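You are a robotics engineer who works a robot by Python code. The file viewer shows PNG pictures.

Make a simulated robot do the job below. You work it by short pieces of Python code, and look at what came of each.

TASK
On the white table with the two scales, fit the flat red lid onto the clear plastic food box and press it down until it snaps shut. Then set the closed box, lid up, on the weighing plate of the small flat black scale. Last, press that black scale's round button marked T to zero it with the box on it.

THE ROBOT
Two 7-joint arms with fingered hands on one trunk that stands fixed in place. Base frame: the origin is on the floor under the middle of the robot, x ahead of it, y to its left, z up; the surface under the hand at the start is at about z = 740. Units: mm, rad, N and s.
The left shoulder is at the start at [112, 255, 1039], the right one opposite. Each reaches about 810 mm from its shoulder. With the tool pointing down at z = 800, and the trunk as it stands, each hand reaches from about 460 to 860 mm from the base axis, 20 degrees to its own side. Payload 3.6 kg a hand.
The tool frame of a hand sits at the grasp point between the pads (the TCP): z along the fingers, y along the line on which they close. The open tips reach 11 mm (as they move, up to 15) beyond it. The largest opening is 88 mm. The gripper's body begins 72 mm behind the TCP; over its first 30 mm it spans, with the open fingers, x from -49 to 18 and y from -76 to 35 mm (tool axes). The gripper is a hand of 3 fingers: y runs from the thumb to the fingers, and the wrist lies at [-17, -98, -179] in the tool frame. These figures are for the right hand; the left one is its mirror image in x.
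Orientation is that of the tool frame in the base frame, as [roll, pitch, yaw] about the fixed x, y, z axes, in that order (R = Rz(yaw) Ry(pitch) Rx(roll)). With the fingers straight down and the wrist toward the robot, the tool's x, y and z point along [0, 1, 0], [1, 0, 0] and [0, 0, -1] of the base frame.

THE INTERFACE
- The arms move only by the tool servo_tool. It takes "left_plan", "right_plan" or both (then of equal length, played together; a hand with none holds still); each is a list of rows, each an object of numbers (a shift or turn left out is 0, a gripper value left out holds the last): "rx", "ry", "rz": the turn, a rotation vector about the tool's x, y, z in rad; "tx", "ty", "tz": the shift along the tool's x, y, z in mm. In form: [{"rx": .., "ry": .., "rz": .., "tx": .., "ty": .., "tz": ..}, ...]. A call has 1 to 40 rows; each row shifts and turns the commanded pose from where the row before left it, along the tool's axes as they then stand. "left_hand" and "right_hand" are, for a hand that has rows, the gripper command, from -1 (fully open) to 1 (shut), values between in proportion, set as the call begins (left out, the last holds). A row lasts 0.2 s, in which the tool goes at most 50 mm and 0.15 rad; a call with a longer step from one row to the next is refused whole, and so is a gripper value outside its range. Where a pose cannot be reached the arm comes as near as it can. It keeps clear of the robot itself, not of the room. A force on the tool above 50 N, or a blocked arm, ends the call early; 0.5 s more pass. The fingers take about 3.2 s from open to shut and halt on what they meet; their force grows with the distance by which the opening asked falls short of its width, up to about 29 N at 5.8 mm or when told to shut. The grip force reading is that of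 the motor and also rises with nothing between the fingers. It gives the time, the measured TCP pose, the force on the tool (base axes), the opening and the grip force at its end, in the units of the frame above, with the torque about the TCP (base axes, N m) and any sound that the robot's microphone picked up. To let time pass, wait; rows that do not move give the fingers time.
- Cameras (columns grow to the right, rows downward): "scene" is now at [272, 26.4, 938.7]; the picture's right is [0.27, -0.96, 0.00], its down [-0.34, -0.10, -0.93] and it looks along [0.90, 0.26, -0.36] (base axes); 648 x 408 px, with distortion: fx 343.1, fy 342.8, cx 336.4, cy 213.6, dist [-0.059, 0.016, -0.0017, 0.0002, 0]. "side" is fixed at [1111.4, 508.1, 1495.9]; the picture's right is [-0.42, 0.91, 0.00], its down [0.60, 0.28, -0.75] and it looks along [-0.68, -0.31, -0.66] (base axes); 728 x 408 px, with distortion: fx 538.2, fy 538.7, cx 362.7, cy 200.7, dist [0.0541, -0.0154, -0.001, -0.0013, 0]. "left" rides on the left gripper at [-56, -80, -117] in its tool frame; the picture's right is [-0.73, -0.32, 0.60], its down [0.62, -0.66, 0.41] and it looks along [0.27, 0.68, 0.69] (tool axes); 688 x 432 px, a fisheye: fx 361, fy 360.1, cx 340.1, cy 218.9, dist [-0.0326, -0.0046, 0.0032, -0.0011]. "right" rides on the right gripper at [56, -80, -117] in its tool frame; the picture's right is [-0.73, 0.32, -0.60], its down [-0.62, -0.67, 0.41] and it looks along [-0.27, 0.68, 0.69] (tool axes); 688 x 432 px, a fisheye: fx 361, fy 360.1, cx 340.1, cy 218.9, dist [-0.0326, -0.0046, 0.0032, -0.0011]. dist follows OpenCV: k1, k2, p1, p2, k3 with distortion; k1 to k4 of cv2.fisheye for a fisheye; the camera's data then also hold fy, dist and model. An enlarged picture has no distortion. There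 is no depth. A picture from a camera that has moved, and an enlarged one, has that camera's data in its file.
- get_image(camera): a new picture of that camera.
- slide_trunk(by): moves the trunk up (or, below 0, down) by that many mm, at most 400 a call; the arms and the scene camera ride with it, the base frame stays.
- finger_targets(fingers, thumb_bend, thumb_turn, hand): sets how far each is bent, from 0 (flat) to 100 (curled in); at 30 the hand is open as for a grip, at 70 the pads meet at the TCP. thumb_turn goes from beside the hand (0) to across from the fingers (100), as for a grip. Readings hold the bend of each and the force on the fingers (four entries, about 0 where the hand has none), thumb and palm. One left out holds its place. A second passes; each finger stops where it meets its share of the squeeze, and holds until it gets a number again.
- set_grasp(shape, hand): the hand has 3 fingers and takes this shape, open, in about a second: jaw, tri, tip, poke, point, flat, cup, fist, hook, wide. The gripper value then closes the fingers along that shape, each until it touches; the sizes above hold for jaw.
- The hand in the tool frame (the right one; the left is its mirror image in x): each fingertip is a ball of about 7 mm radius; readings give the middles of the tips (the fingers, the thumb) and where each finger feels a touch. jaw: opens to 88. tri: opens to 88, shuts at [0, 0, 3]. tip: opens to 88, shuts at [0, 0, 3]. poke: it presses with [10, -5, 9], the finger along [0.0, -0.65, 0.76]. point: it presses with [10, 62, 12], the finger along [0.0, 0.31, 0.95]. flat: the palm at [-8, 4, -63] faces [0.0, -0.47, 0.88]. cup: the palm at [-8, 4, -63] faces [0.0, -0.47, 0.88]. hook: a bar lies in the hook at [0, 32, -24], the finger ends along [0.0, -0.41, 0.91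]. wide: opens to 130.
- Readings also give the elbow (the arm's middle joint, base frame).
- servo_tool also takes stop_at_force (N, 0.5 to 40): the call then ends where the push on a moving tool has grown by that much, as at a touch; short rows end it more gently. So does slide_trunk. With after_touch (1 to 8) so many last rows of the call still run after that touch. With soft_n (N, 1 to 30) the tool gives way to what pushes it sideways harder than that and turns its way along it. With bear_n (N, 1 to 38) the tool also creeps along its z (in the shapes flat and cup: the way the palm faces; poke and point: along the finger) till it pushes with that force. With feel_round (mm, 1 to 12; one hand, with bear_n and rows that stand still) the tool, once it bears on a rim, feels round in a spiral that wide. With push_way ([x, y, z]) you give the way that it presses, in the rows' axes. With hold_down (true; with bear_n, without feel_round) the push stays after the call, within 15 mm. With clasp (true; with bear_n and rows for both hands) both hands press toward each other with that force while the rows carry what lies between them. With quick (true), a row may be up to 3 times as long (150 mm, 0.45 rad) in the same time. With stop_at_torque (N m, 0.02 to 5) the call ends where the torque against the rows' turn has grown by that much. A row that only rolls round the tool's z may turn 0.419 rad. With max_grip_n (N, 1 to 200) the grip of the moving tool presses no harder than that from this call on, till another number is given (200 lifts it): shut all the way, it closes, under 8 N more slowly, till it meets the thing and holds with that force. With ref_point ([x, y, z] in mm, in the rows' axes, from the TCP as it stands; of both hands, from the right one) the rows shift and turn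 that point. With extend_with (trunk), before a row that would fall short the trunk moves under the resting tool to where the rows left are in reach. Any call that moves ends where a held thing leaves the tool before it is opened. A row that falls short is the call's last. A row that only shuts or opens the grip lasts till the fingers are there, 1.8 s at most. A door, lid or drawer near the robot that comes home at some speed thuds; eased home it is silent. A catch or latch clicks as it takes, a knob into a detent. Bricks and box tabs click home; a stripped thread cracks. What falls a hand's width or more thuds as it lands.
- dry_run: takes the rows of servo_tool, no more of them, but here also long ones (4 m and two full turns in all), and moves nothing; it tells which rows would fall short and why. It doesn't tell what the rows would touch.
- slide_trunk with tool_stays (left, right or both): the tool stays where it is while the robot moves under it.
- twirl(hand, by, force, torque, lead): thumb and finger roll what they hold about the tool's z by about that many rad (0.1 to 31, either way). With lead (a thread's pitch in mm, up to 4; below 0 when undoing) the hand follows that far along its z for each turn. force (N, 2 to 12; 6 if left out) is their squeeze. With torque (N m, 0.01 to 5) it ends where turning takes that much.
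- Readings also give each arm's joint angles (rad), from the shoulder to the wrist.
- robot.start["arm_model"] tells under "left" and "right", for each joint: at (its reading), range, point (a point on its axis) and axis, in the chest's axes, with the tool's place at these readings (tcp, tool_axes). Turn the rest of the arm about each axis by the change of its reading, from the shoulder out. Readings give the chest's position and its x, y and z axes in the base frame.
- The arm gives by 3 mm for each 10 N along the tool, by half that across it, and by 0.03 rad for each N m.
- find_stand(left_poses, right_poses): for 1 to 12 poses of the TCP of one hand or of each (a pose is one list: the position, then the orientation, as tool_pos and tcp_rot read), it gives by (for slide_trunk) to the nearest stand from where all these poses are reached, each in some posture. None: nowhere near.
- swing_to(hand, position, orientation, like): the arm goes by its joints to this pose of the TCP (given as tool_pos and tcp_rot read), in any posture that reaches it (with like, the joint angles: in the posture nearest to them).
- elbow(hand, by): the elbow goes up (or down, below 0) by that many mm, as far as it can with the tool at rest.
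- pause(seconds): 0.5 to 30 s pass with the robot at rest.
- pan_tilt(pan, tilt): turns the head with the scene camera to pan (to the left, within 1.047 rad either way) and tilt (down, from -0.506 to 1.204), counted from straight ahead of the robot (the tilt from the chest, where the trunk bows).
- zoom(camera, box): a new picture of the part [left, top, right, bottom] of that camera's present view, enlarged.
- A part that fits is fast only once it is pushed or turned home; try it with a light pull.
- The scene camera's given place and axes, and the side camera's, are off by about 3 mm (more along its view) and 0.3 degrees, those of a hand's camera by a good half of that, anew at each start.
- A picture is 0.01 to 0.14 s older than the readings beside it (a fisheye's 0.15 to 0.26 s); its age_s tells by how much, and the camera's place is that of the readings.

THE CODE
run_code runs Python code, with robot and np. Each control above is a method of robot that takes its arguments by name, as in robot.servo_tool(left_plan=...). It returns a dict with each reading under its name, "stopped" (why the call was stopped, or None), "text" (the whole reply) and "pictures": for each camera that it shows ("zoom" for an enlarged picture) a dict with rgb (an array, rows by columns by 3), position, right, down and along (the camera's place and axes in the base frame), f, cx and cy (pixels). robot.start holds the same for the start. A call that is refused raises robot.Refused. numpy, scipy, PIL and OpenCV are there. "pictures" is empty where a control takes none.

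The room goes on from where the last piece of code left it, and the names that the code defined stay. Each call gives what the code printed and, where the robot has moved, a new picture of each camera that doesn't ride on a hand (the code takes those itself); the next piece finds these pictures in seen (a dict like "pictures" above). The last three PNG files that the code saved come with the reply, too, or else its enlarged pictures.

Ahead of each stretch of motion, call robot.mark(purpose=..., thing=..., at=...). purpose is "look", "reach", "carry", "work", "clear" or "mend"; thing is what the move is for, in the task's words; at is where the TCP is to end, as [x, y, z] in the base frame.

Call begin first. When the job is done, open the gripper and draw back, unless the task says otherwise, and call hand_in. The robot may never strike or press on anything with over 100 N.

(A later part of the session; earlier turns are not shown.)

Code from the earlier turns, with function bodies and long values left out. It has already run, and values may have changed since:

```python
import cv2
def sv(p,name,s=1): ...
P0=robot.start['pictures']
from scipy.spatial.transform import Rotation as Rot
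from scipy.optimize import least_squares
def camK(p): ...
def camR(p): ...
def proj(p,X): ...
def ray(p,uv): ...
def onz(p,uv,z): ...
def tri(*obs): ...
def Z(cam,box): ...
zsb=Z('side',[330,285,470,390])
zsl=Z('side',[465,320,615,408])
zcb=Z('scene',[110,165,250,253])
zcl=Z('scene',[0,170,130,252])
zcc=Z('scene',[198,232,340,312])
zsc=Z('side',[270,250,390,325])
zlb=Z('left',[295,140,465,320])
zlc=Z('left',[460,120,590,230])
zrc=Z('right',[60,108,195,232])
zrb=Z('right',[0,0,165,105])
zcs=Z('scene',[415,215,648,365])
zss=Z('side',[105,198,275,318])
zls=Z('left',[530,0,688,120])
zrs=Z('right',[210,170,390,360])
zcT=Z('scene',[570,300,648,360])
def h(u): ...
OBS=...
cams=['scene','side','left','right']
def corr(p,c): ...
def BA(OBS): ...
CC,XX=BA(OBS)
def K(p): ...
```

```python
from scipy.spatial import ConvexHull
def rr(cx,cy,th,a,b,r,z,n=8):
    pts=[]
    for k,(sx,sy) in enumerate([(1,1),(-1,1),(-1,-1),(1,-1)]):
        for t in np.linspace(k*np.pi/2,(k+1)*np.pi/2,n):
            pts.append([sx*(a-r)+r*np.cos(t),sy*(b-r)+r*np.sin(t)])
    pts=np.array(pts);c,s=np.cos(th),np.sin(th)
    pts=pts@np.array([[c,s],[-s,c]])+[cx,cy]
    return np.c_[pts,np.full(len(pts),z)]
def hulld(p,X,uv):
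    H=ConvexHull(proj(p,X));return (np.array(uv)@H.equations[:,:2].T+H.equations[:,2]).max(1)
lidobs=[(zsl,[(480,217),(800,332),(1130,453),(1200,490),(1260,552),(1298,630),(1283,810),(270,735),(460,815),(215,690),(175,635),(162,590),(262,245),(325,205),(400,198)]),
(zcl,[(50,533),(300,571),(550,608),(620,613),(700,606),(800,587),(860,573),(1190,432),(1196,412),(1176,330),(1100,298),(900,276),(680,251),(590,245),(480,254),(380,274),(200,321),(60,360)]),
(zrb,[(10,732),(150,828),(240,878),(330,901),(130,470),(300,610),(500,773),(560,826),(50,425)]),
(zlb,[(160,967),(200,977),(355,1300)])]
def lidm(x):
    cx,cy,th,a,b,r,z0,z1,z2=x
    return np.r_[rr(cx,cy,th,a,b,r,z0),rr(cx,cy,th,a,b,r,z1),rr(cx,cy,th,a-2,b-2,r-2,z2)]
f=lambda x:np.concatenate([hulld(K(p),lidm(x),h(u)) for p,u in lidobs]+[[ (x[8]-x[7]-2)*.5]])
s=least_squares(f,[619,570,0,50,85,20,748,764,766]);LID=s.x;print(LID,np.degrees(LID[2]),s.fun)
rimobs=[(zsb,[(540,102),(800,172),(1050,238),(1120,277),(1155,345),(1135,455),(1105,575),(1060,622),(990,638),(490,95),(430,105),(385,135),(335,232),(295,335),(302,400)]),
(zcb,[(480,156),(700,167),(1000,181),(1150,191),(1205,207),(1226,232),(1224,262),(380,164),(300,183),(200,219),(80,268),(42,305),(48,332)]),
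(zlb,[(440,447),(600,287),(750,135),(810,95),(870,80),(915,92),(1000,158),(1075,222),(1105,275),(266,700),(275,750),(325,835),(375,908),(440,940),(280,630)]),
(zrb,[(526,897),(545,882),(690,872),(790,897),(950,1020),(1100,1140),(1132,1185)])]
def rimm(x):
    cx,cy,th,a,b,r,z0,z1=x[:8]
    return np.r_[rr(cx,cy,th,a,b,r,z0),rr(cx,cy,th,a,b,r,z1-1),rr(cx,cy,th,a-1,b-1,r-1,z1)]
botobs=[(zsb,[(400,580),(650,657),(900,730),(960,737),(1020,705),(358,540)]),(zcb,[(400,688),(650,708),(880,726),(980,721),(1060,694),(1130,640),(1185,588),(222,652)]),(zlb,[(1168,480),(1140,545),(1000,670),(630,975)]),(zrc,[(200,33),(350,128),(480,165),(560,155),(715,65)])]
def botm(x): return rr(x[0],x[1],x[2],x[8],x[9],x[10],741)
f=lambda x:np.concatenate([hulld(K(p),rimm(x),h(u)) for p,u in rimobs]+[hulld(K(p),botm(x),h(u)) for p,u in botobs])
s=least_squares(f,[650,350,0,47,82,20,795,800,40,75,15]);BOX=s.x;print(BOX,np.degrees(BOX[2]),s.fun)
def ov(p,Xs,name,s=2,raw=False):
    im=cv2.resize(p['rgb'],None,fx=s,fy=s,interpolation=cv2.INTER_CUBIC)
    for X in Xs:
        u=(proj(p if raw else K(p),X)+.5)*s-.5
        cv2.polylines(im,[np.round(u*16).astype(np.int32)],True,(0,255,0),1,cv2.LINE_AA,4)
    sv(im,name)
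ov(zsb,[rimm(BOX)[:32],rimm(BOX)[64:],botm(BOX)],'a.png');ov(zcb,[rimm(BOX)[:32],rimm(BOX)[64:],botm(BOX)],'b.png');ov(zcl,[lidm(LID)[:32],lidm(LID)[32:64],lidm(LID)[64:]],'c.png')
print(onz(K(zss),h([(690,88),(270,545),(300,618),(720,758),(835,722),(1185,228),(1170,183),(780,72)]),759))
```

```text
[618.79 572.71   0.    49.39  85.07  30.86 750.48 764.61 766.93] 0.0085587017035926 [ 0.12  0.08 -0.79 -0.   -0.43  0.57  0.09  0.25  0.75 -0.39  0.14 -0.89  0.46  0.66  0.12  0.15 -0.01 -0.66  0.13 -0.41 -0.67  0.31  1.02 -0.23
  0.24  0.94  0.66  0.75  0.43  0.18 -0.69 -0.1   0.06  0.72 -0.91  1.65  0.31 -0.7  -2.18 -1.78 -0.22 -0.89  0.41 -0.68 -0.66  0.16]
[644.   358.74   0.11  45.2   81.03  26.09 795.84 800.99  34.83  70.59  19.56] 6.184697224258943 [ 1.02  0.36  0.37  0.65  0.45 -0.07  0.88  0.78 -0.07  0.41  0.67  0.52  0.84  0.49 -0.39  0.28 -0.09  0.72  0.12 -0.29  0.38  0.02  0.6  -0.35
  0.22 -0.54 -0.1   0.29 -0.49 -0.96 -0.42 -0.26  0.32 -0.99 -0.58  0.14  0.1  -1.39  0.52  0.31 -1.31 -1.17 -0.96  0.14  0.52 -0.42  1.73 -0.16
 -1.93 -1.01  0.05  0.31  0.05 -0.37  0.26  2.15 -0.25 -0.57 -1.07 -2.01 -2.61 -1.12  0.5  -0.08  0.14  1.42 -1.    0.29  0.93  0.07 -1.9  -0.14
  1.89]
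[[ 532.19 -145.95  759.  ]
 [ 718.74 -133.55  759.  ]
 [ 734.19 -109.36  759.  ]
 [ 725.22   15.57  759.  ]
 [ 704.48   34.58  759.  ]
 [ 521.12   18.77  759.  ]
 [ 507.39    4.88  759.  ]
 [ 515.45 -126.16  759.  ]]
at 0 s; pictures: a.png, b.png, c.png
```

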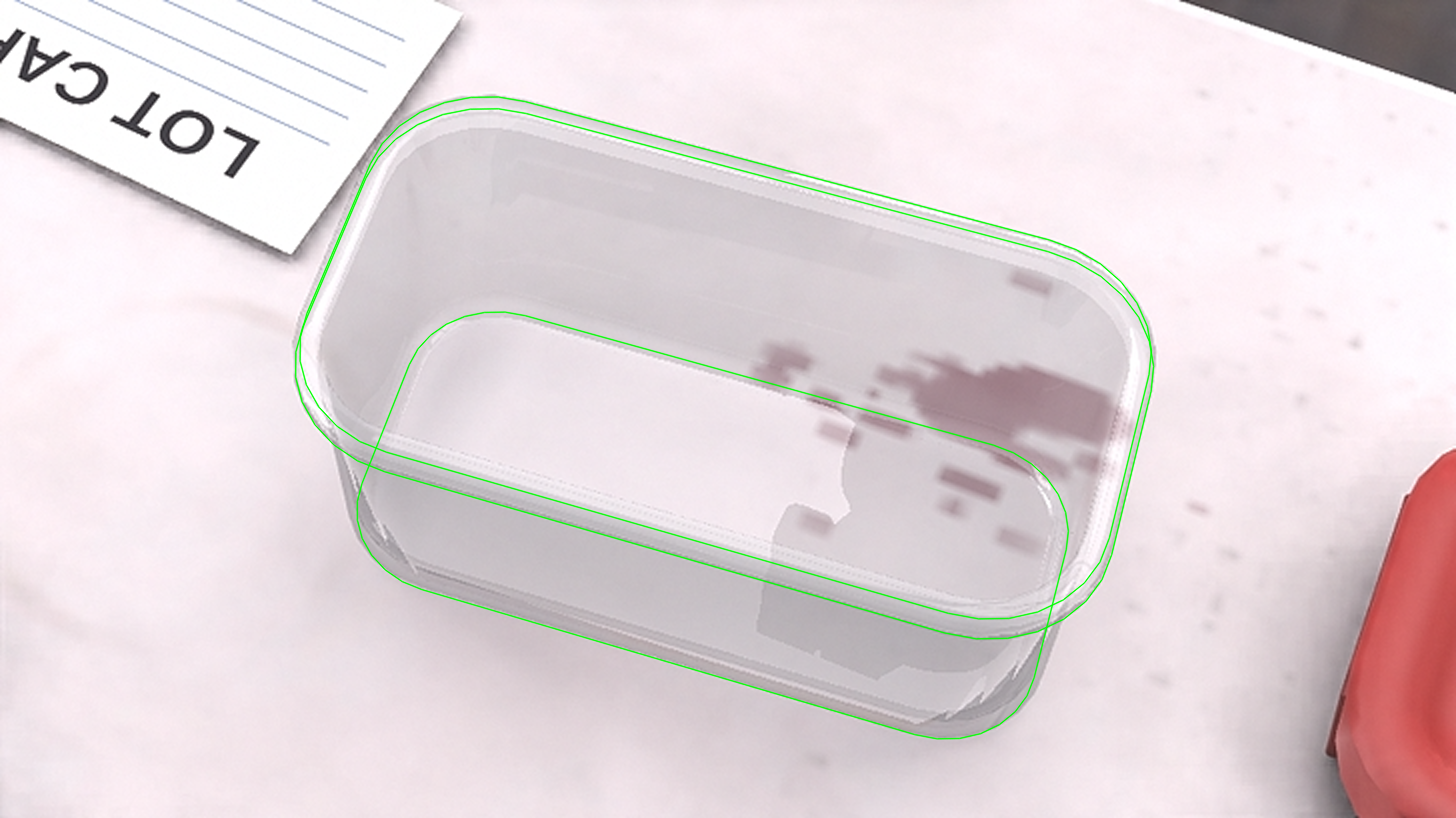

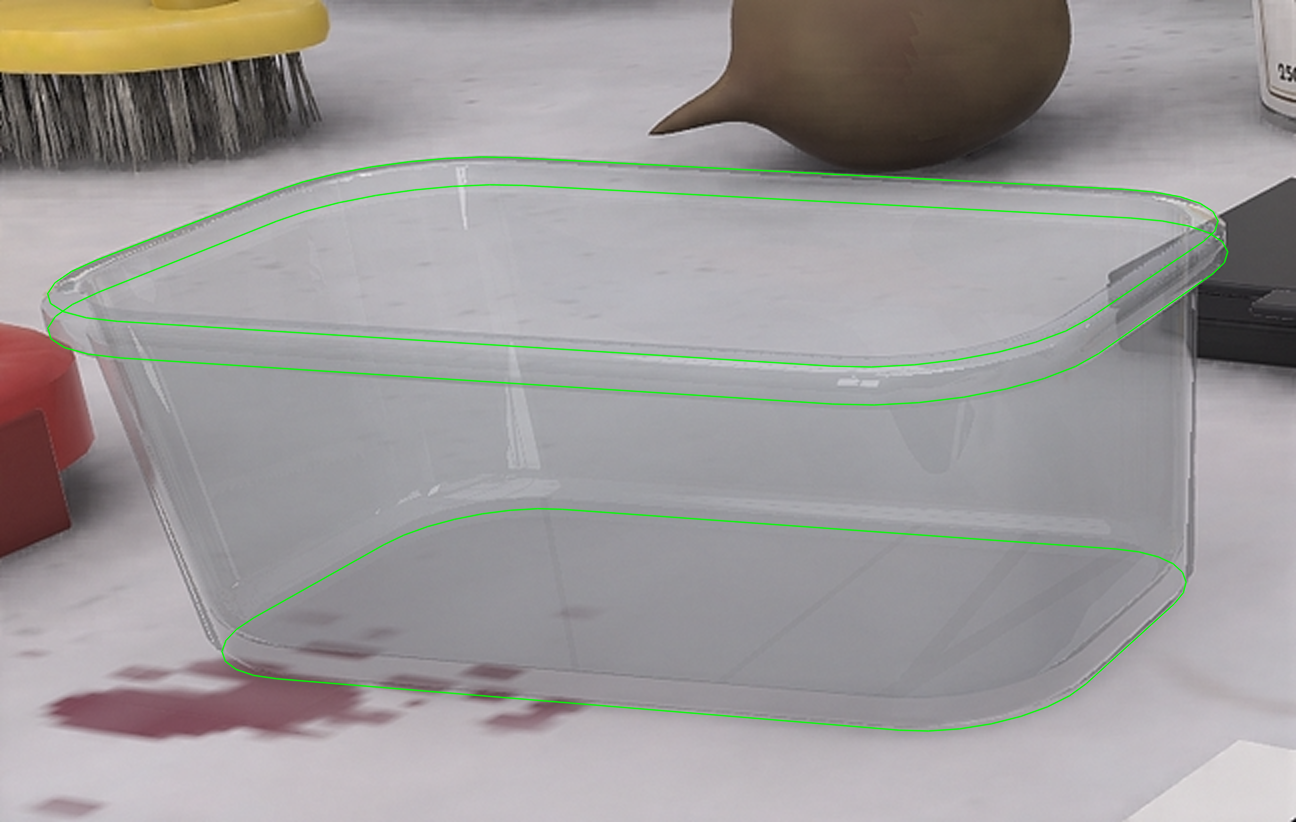

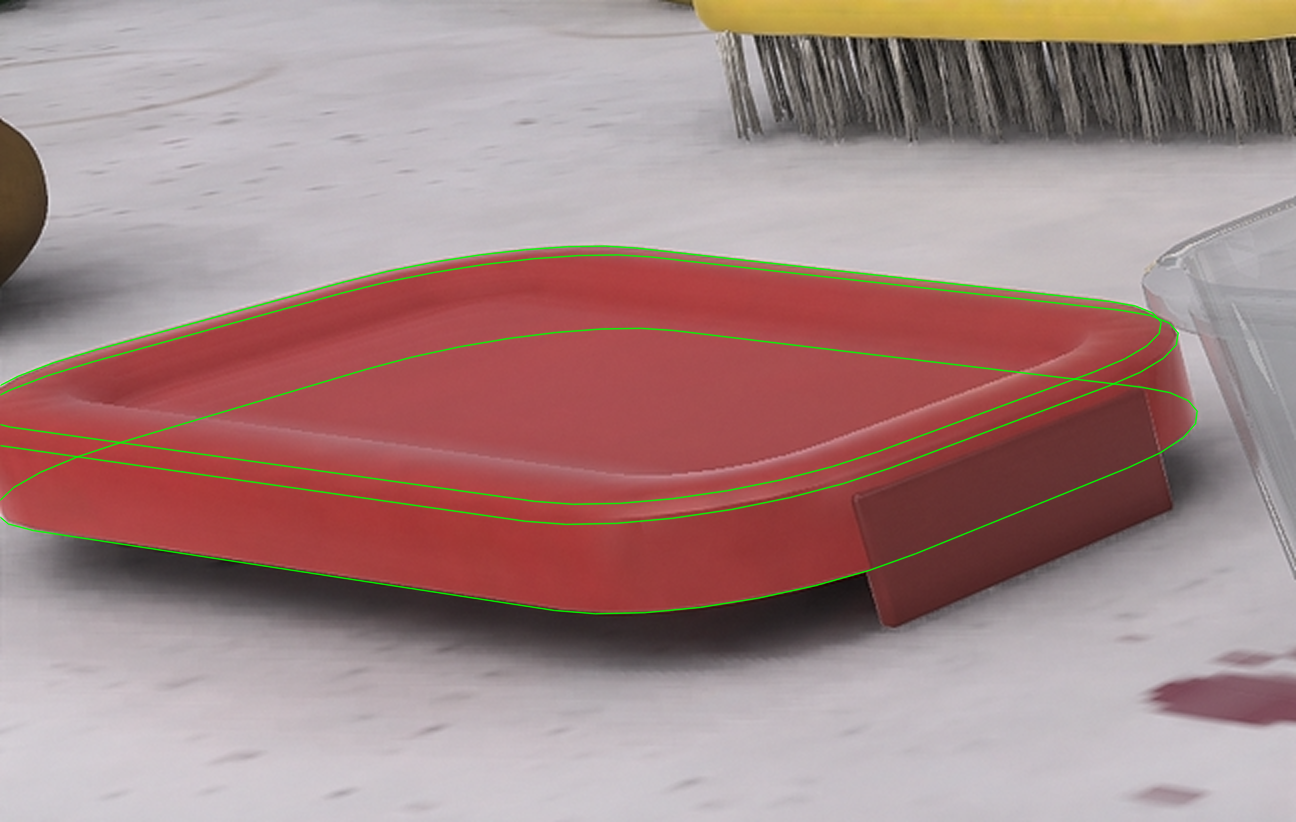

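```python
def Rof(e): return Rot.from_euler('xyz',e).as_matrix()
def Rdown(yaw=0,pitch=0):
    return Rot.from_euler('z',yaw).as_matrix()@Rot.from_euler('y',pitch).as_matrix()@np.array([[0,1,0],[1,0,0],[0,0,-1.]])
def eul(R): return list(Rot.from_matrix(R).as_euler('xyz'))
ST=dict(robot.start)
def pose(hand): return np.array(ST[hand+'_tool_pos'],float),Rof(ST[hand+'_tcp_rot'])
def rows_from(p,R,poses):
    rows=[]
    for p2,R2 in poses:
        t=R.T@(np.array(p2)-p);r=Rot.from_matrix(R.T@R2).as_rotvec()
        rows.append(dict(tx=float(t[0]),ty=float(t[1]),tz=float(t[2]),rx=float(r[0]),ry=float(r[1]),rz=float(r[2])));p,R=np.array(p2,float),R2
    return rows
p,R=pose('left')
th=BOX[2]
d=robot.dry_run(left_plan=rows_from(p,R,[([600,560,860],Rdown()),([618.8,572.7,758],Rdown()),([618.8,572.7,840],Rdown()),([644,358.7,840],Rdown(th)),([644,358.7,795],Rdown(th)),([644,358.7,880],Rdown(th)),([630,150,880],Rdown(th)),([636,-53,880],Rdown(.07)),([636,-53,815],Rdown(.07))]))
print(d['text'])
p,R=pose('right')
d=robot.dry_run(right_plan=rows_from(p,R,[([470,-120,950],Rdown()),([480,-260,900],Rdown()),([473,-129,820],Rdown()),([473,-129,772],Rdown())]))
print(d['text'])
z1=Z('side',[190,30,330,160]);z2=Z('left',[600,0,688,60]);
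sv(z1,'a.png',2);sv(z2,'b.png',1)
```

```text
left hand would fall short: row 8, 9 (row 8: the arm would meet the other arm; short by 98.0 mm and 0.017 rad; the last pose is in reach with the trunk moved by 50.0 mm; with extend_with the robot looks for a place from which the rows are in reach)
left fingertips at the last pose, as now bent (base frame): [[686.0, -60.0, 812.0], [685.0, -40.0, 812.0], [584.0, -58.0, 814.0]]
every row is in reach
right fingertips at the last pose, as now bent (base frame): [[524.0, -120.0, 770.0], [524.0, -140.0, 770.0], [422.0, -130.0, 772.0]]
at 0 s; pictures: scene, side, a.png, b.png
```

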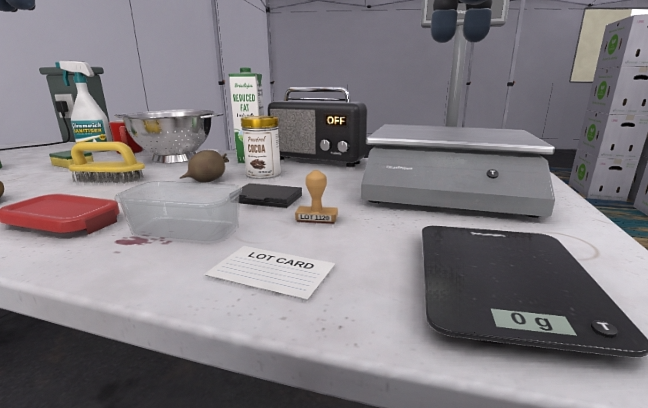

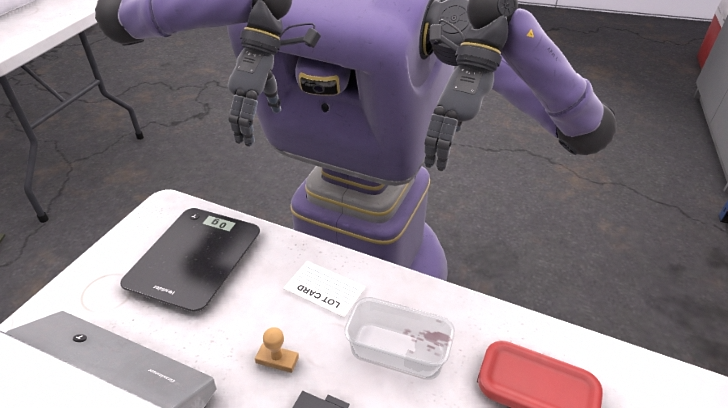

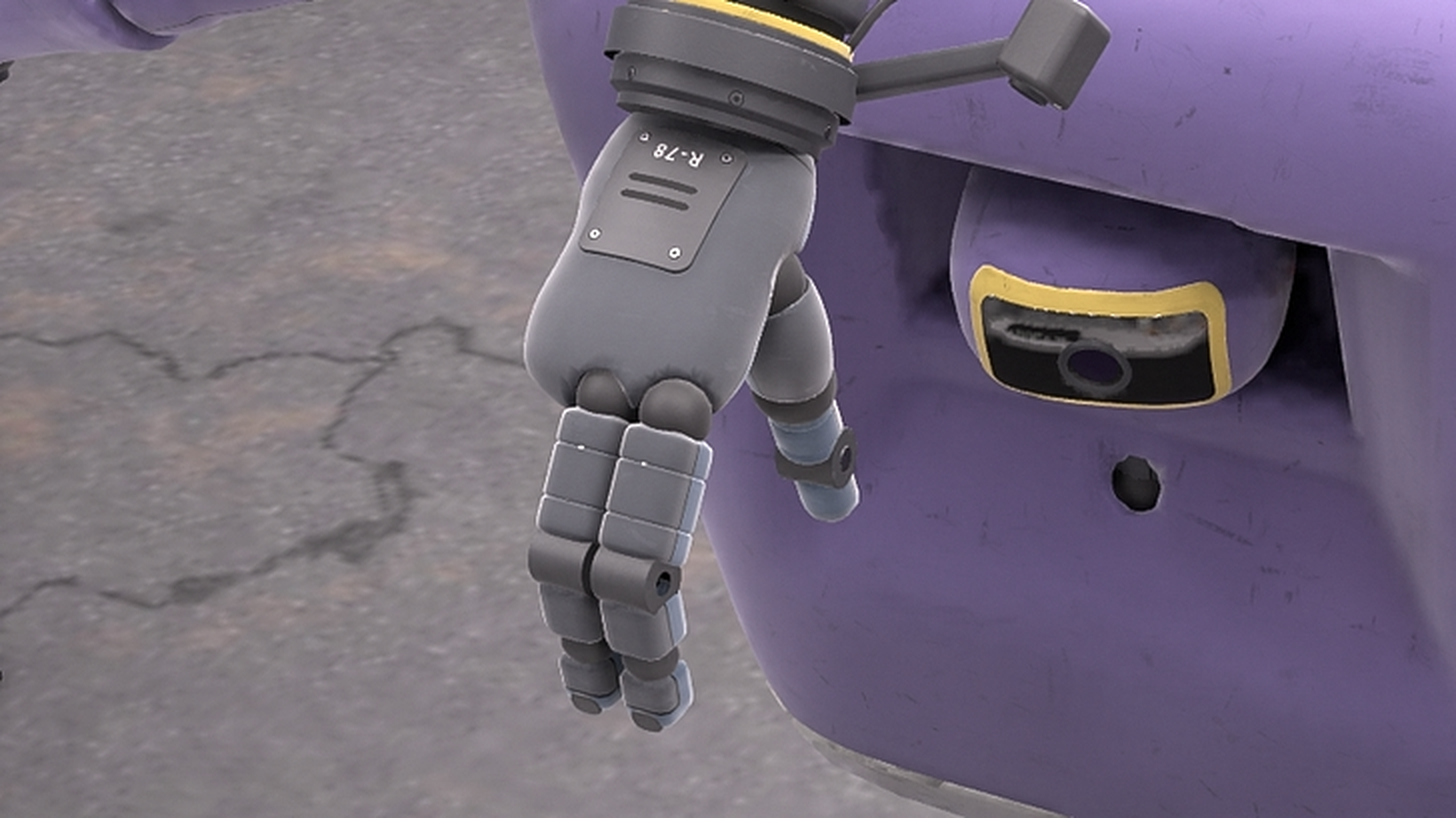

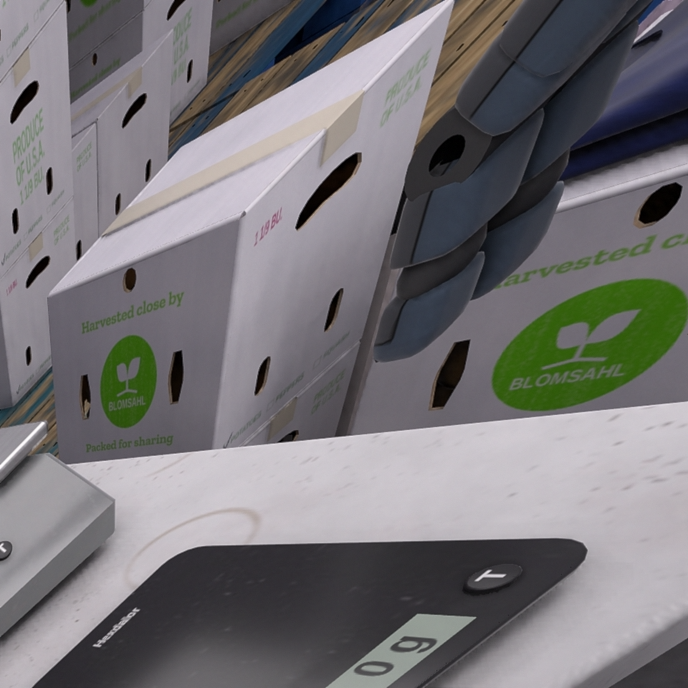

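```python
from scipy.spatial.transform import Slerp
from scipy.special import comb
def upd(r):
    for k,v in r.items():
        if k not in('pictures','text'): ST[k]=v
    return r
def bez(ctrl,R0,R1,n):
    ctrl=np.array(ctrl,float);m=len(ctrl)-1
    u=np.linspace(0,1,400);B=sum(comb(m,i)*(u**i*(1-u)**(m-i))[:,None]*ctrl[i] for i in range(m+1))
    L=np.r_[0,np.cumsum(np.linalg.norm(np.diff(B,axis=0),axis=1))]+u*1e-6
    t=np.arange(1,n+1)/n;s=(1-np.cos(np.pi*t))/2
    sl=Slerp([0,1],Rot.from_matrix([R0,R1]))
    return [(np.array([np.interp(si*L[-1],L,B[:,k]) for k in range(3)]),sl(min(1,si)).as_matrix()) for si in s]
def plan(hand,ctrl,R1,n):
    p,R=pose(hand);return rows_from(p,R,bez([p]+list(ctrl),R,R1,n))
def show(r,hand='left'):
    print('\n'.join(l for l in r['text'].split('\n') if not l.startswith('right' if hand=='left' else 'left')))
robot.mark(purpose='reach',thing='flat red lid',at=[618.8,572.7,758])
r=upd(robot.set_grasp(shape='wide',hand='left'))
r=upd(robot.servo_tool(left_plan=plan('left',[[590,540,980],[618.8,572.7,900],[618.8,572.7,800]],Rdown(),15)));show(r)
L1=robot.get_image(camera='left')['pictures']['left'];L1['cam']='left'
ov(L1,[lidm(LID)[:32],lidm(LID)[64:],rimm(BOX)[:32],botm(BOX)],'a.png')
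z1=Z('side',[440,220,660,408]);z1['cam']='side';sv(z1,'b.png',2)
z2=Z('scene',[0,100,150,250]);z2['cam']='scene';sv(z2,'c.png',2)
```

```text
clock: 4.5
left_tool_pos: [618.0, 575.2, 801.1]
left_tcp_rot: [-3.139, -0.001, 1.568]
left_wrist_force: [-0.2, -0.3, -0.5]
left_wrist_torque: [-0.02, 0.0, -0.01]
left_finger_gap: 130.1
left_grasp_force: 0.0
left_shape: wide
left_bend: [15.0, 0.0, 100.0]
left_finger forces: [0.0, 0.0, 0.0, 0.1, 0.1, 0.0]
left_fingertips: [[-9.3, 71.6, -11.1], [9.4, 72.3, -10.9], [0.1, -71.8, -13.1]]
left_joint angles: [0.941, 1.03, -0.314, 1.199, 1.122, -1.171, -0.18]
left_elbow: [238.8, 520.6, 926.5]
left joints allow a turn about the tool's z of: [0.698, -2.269]
trunk travel left (down, up): [-185.0, 572.0]
chest position: [97.0, 1.2, 1043.6]
chest axes: [[0.9698, -0.0003, -0.2438], [0.0, 1.0, -0.0014], [0.2438, 0.0014, 0.9698]]
head pan, tilt: [0.278, 0.36]
at 4 s; pictures: scene, side, a.png, b.png, c.png
```

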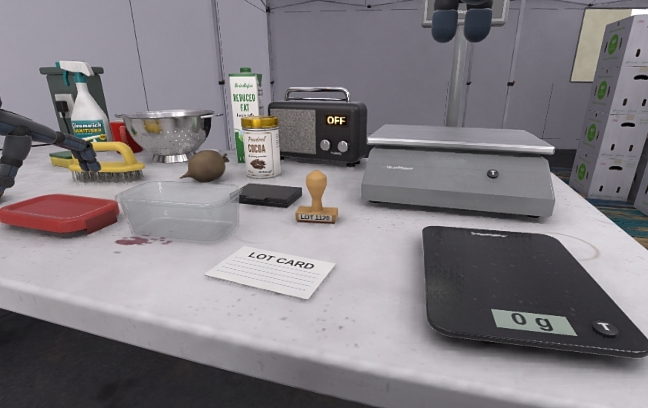

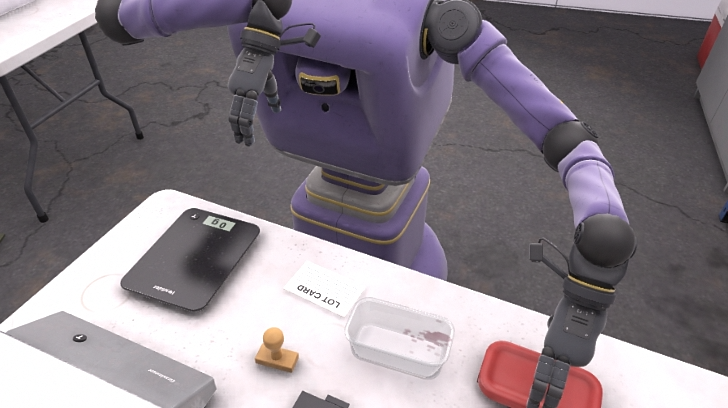

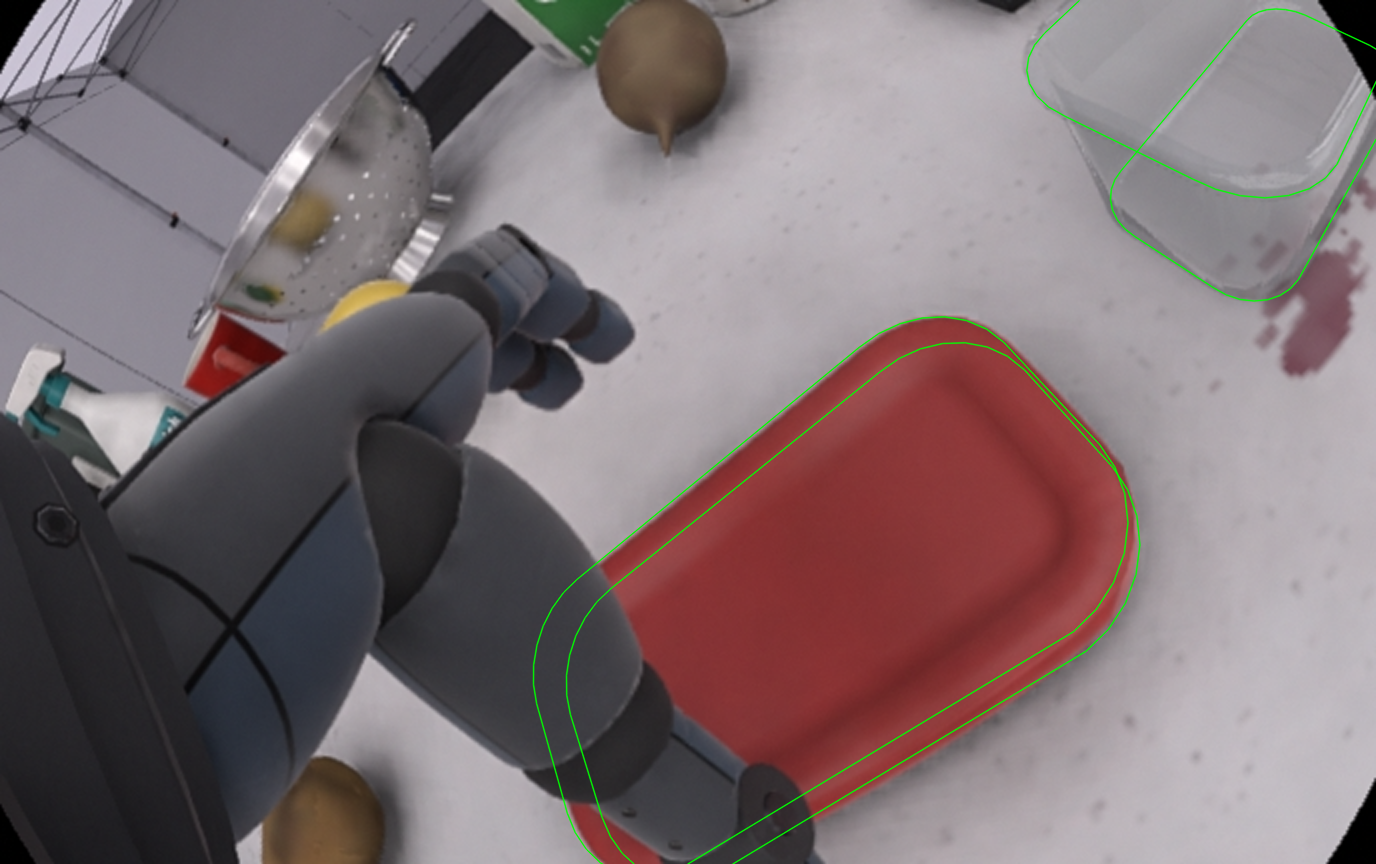

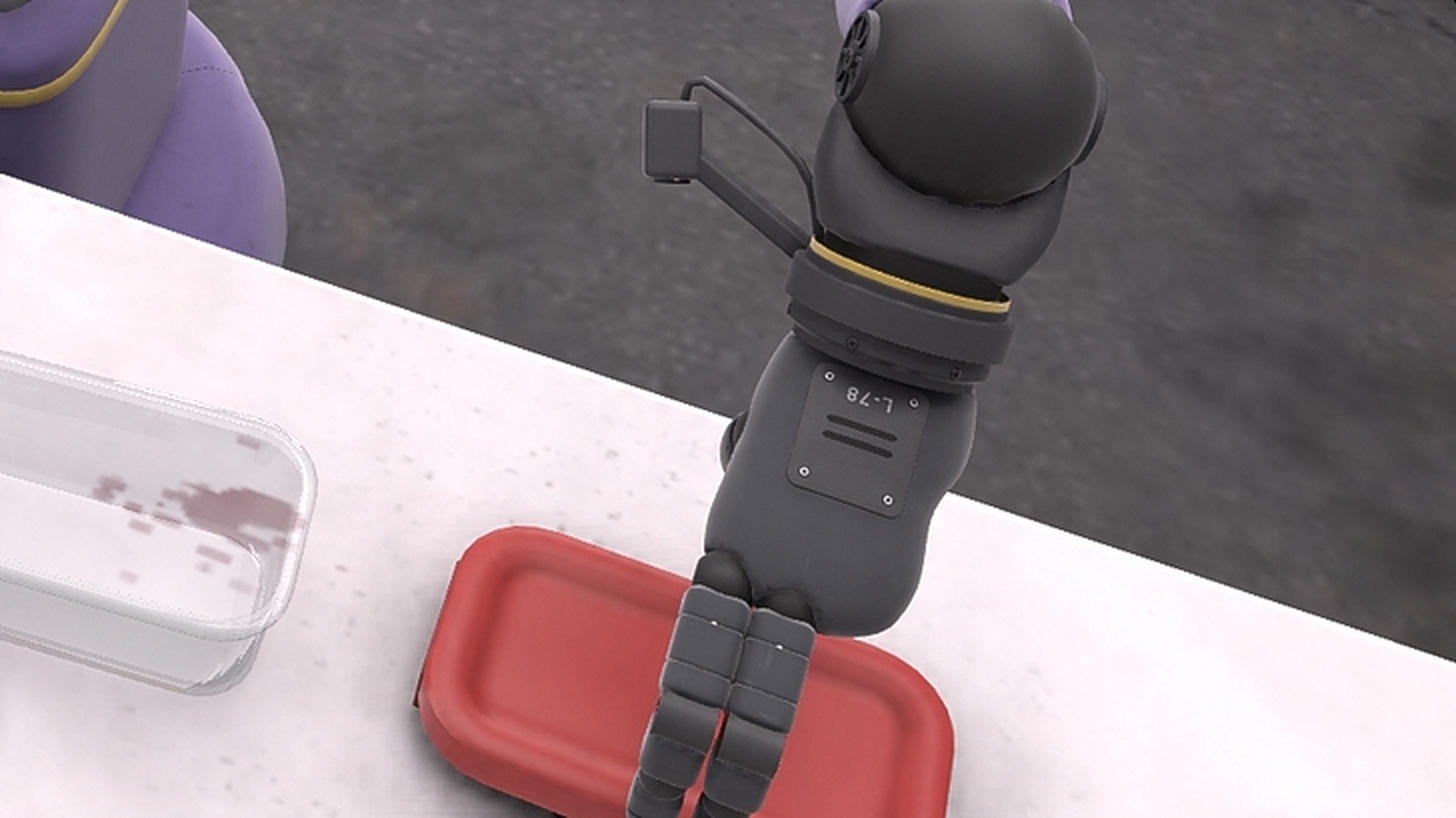

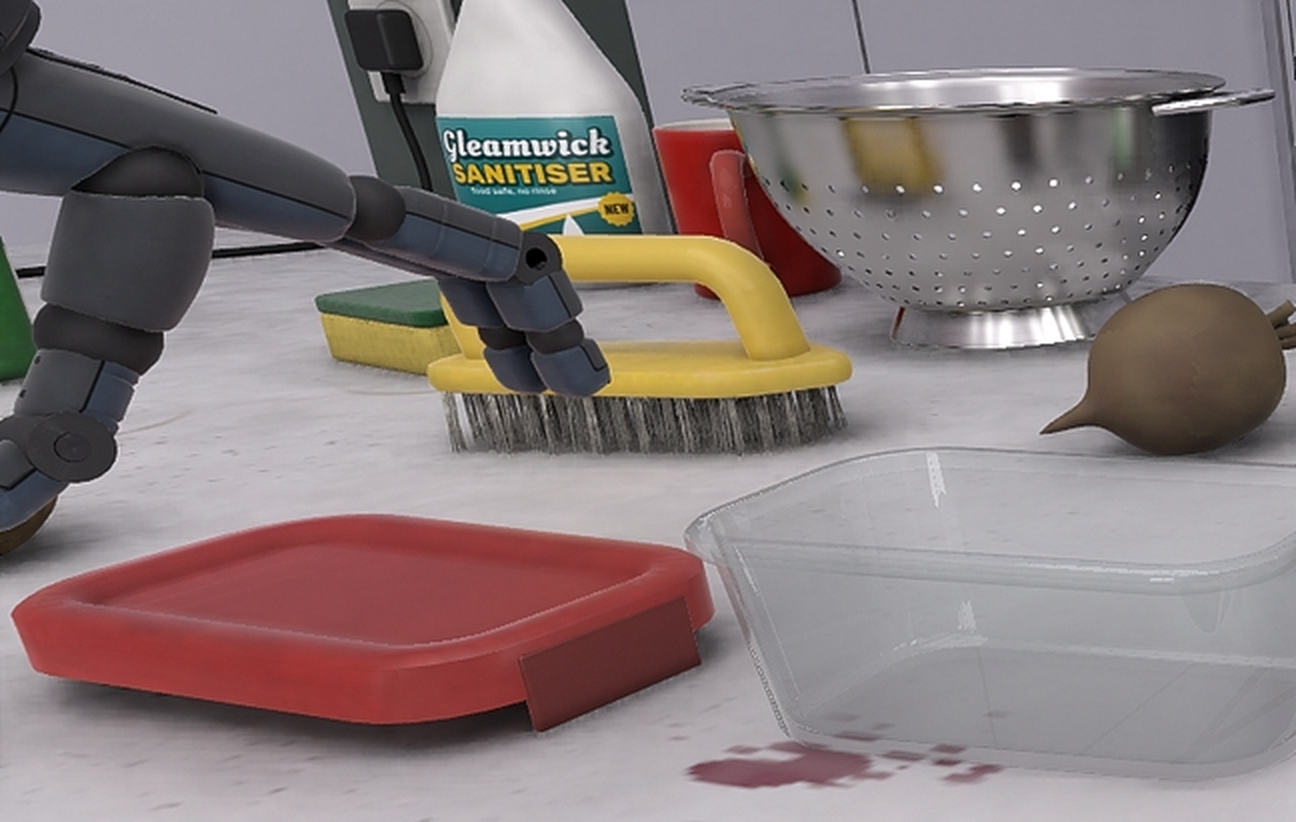

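```python
r=upd(robot.servo_tool(left_plan=plan('left',[[618.8,572.5,757]],Rdown(),6),left_hand=-0.72));show(r)
def GI(c):
    p=robot.get_image(camera=c)['pictures'][c];p['cam']=c;return p
def ZZ(c,b):
    p=Z(c,b);p['cam']=c;return p
L2=GI('left');ov(L2,[lidm(LID)[:32],lidm(LID)[64:]],'a.png')
z2=ZZ('scene',[0,150,130,250]);sv(z2,'c.png',2)
```

```text
clock: 6.2
left_tool_pos: [619.5, 570.4, 754.1]
left_tcp_rot: [3.136, -0.001, 1.576]
left_wrist_force: [-0.8, -0.8, 0.3]
left_wrist_torque: [0.01, 0.01, 0.0]
left_finger_gap: 111.4
left_grasp_force: 0.1
left_shape: wide
left_bend: [22.0, 0.0, 100.0]
left_finger forces: [0.1, 0.1, 0.0, 0.0, 0.0, 0.0]
left_fingertips: [[-10.5, 63.0, -3.8], [10.2, 63.6, -3.9], [0.5, -63.9, -5.7]]
left_joint angles: [0.864, 0.993, -0.312, 1.168, 1.107, -1.068, -0.195]
left_elbow: [238.1, 510.4, 912.9]
left joints allow a turn about the tool's z of: [0.698, -2.094]
trunk travel left (down, up): [-185.0, 572.0]
chest position: [97.0, 1.2, 1043.6]
chest axes: [[0.9698, -0.0003, -0.2438], [0.0, 1.0, -0.0014], [0.2438, 0.0014, 0.9698]]
head pan, tilt: [0.278, 0.36]
at 6 s; pictures: scene, side, a.png, c.png
```

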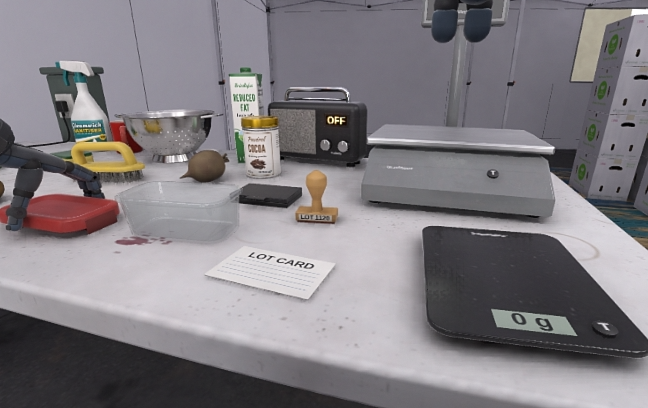

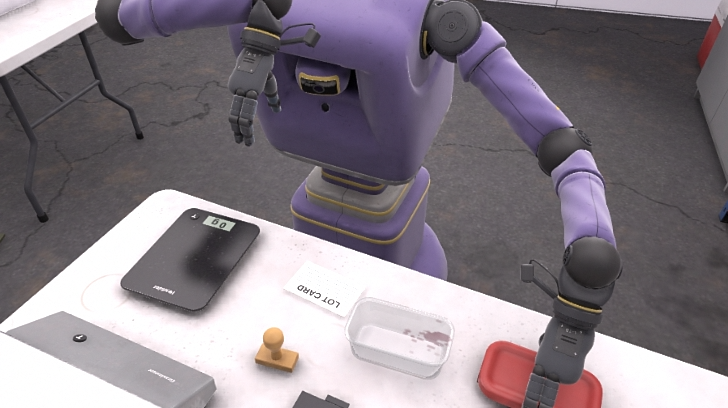

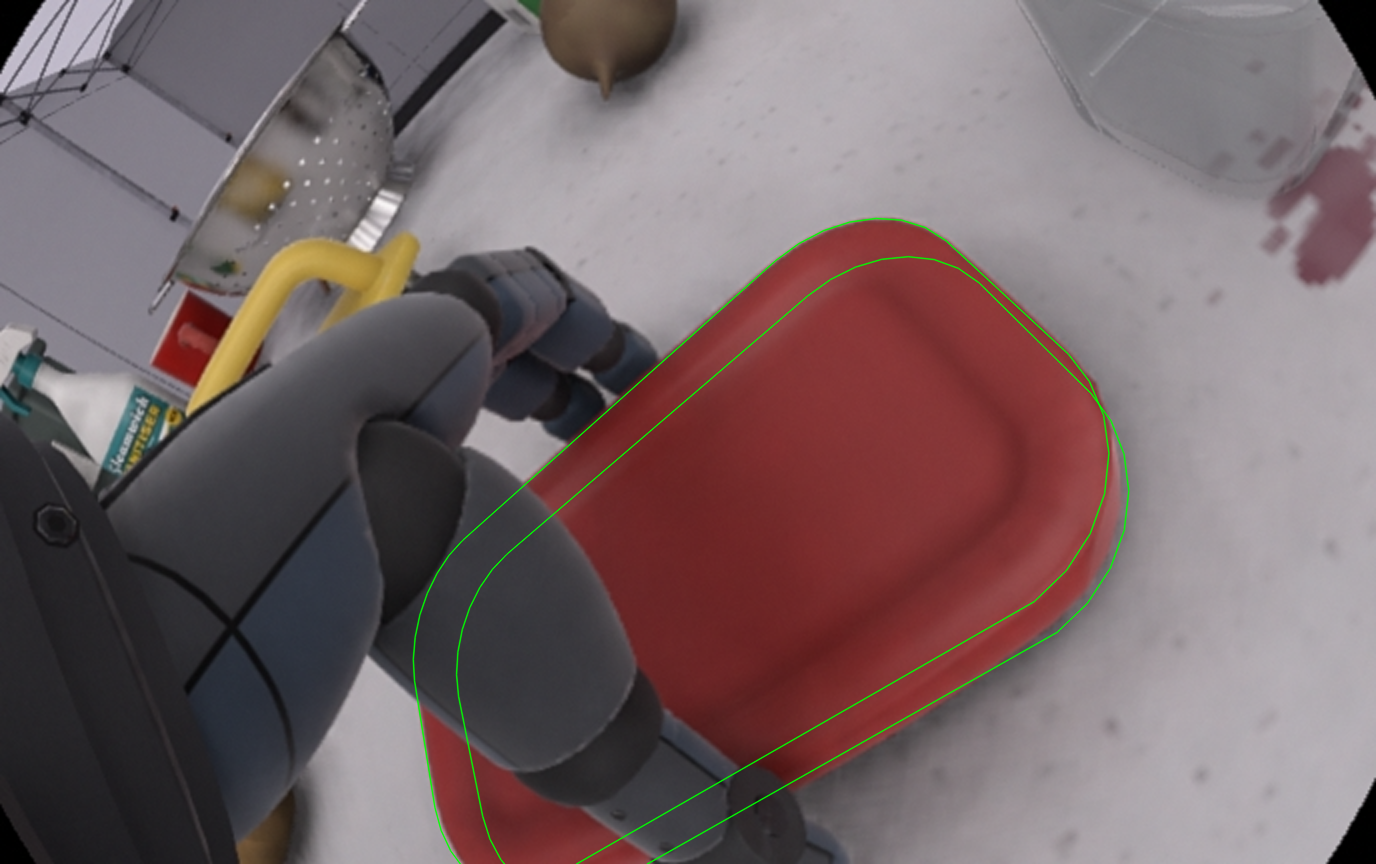

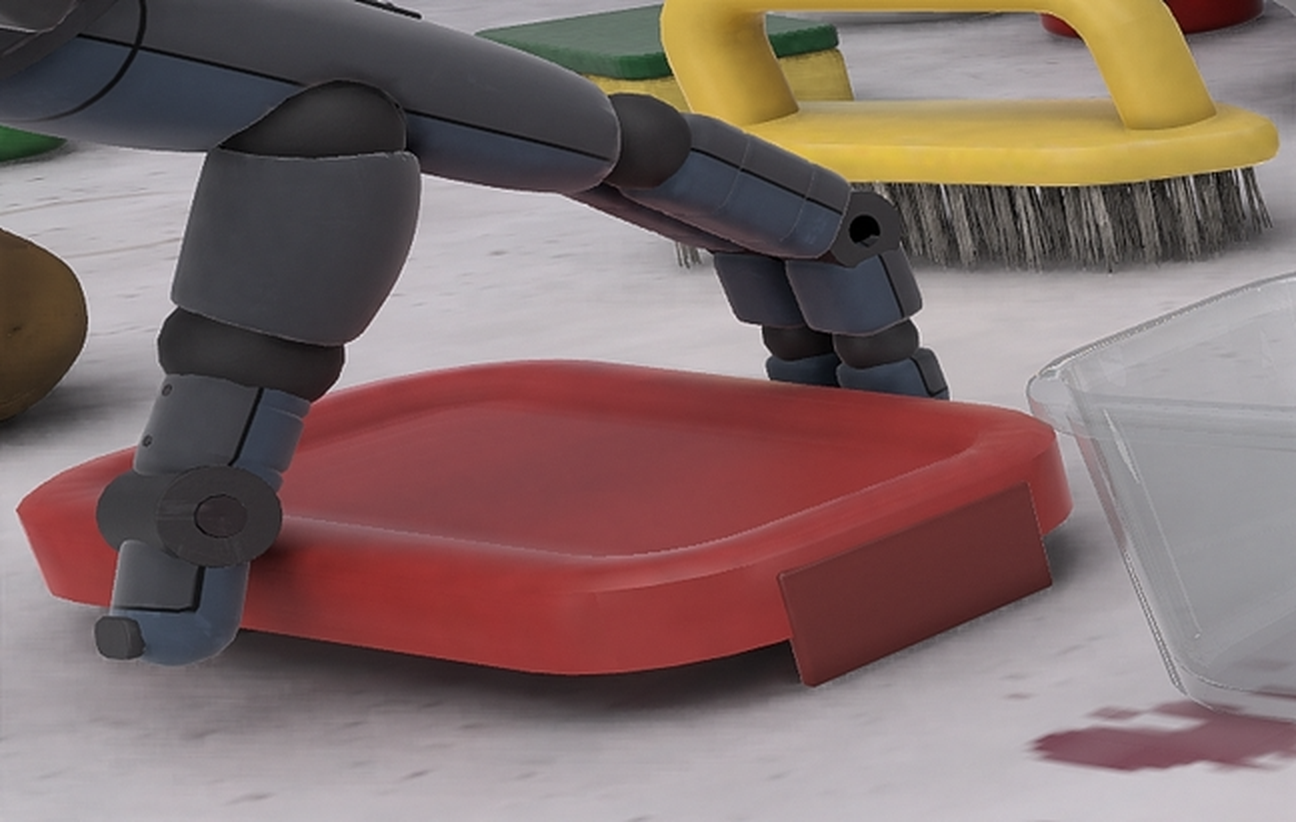

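```python
CMD={'left':(np.array([619.6,570.0,755.9]),Rof([3.139,0.0,1.574])),'right':pose('right')}
def cplan(hand,ctrl,R1,n,commit=True):
    p,R=CMD[hand];rows=rows_from(p,R,bez([p]+list(ctrl),R,R1,n))
    if commit: CMD[hand]=(np.array(ctrl[-1],float),R1)
    return rows
r=upd(robot.servo_tool(left_plan=cplan('left',[[618.8,572.5,757.8]],Rdown(),2)+[{'tz':0}]*3,left_hand=1,max_grip_n=14));show(r)
L3=GI('left');ov(L3,[lidm(LID)[:32],lidm(LID)[64:]],'a.png')
z2=ZZ('scene',[0,150,130,250]);ov(z2,[lidm(LID)[:32],lidm(LID)[64:]],'c.png')
```

```text
clock: 8.2
left_tool_pos: [617.9, 573.3, 757.5]
left_tcp_rot: [3.136, -0.002, 1.576]
left_wrist_force: [0.4, 0.4, -0.2]
left_mean force: [-0.14, 0.02, 0.7]
left_wrist_torque: [-0.04, 0.02, -0.05]
left_finger_gap: 95.8
left_grasp_force: 14.0
left_shape: wide
left_bend: [28.0, 38.0, 97.0]
left_finger forces: [8.2, 7.4, 0.0, 0.1, 15.5, 0.0]
left_fingertips: [[-10.0, 55.1, 1.6], [9.7, 54.2, 1.4], [0.1, -54.9, -0.9]]
left_touch: [[-10.7, 50.3, -4.8], [10.0, 48.6, -4.3], [-1.4, -47.6, -8.9]]
left_joint angles: [0.857, 1.004, -0.305, 1.18, 1.114, -1.073, -0.19]
left_elbow: [236.5, 512.2, 911.5]
left joints allow a turn about the tool's z of: [0.698, -2.094]
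trunk travel left (down, up): [-185.0, 572.0]
chest position: [97.0, 1.2, 1043.6]
chest axes: [[0.9698, -0.0004, -0.2438], [0.0, 1.0, -0.0015], [0.2438, 0.0014, 0.9698]]
head pan, tilt: [0.278, 0.36]
at 8 s; pictures: scene, side, a.png, c.png
```

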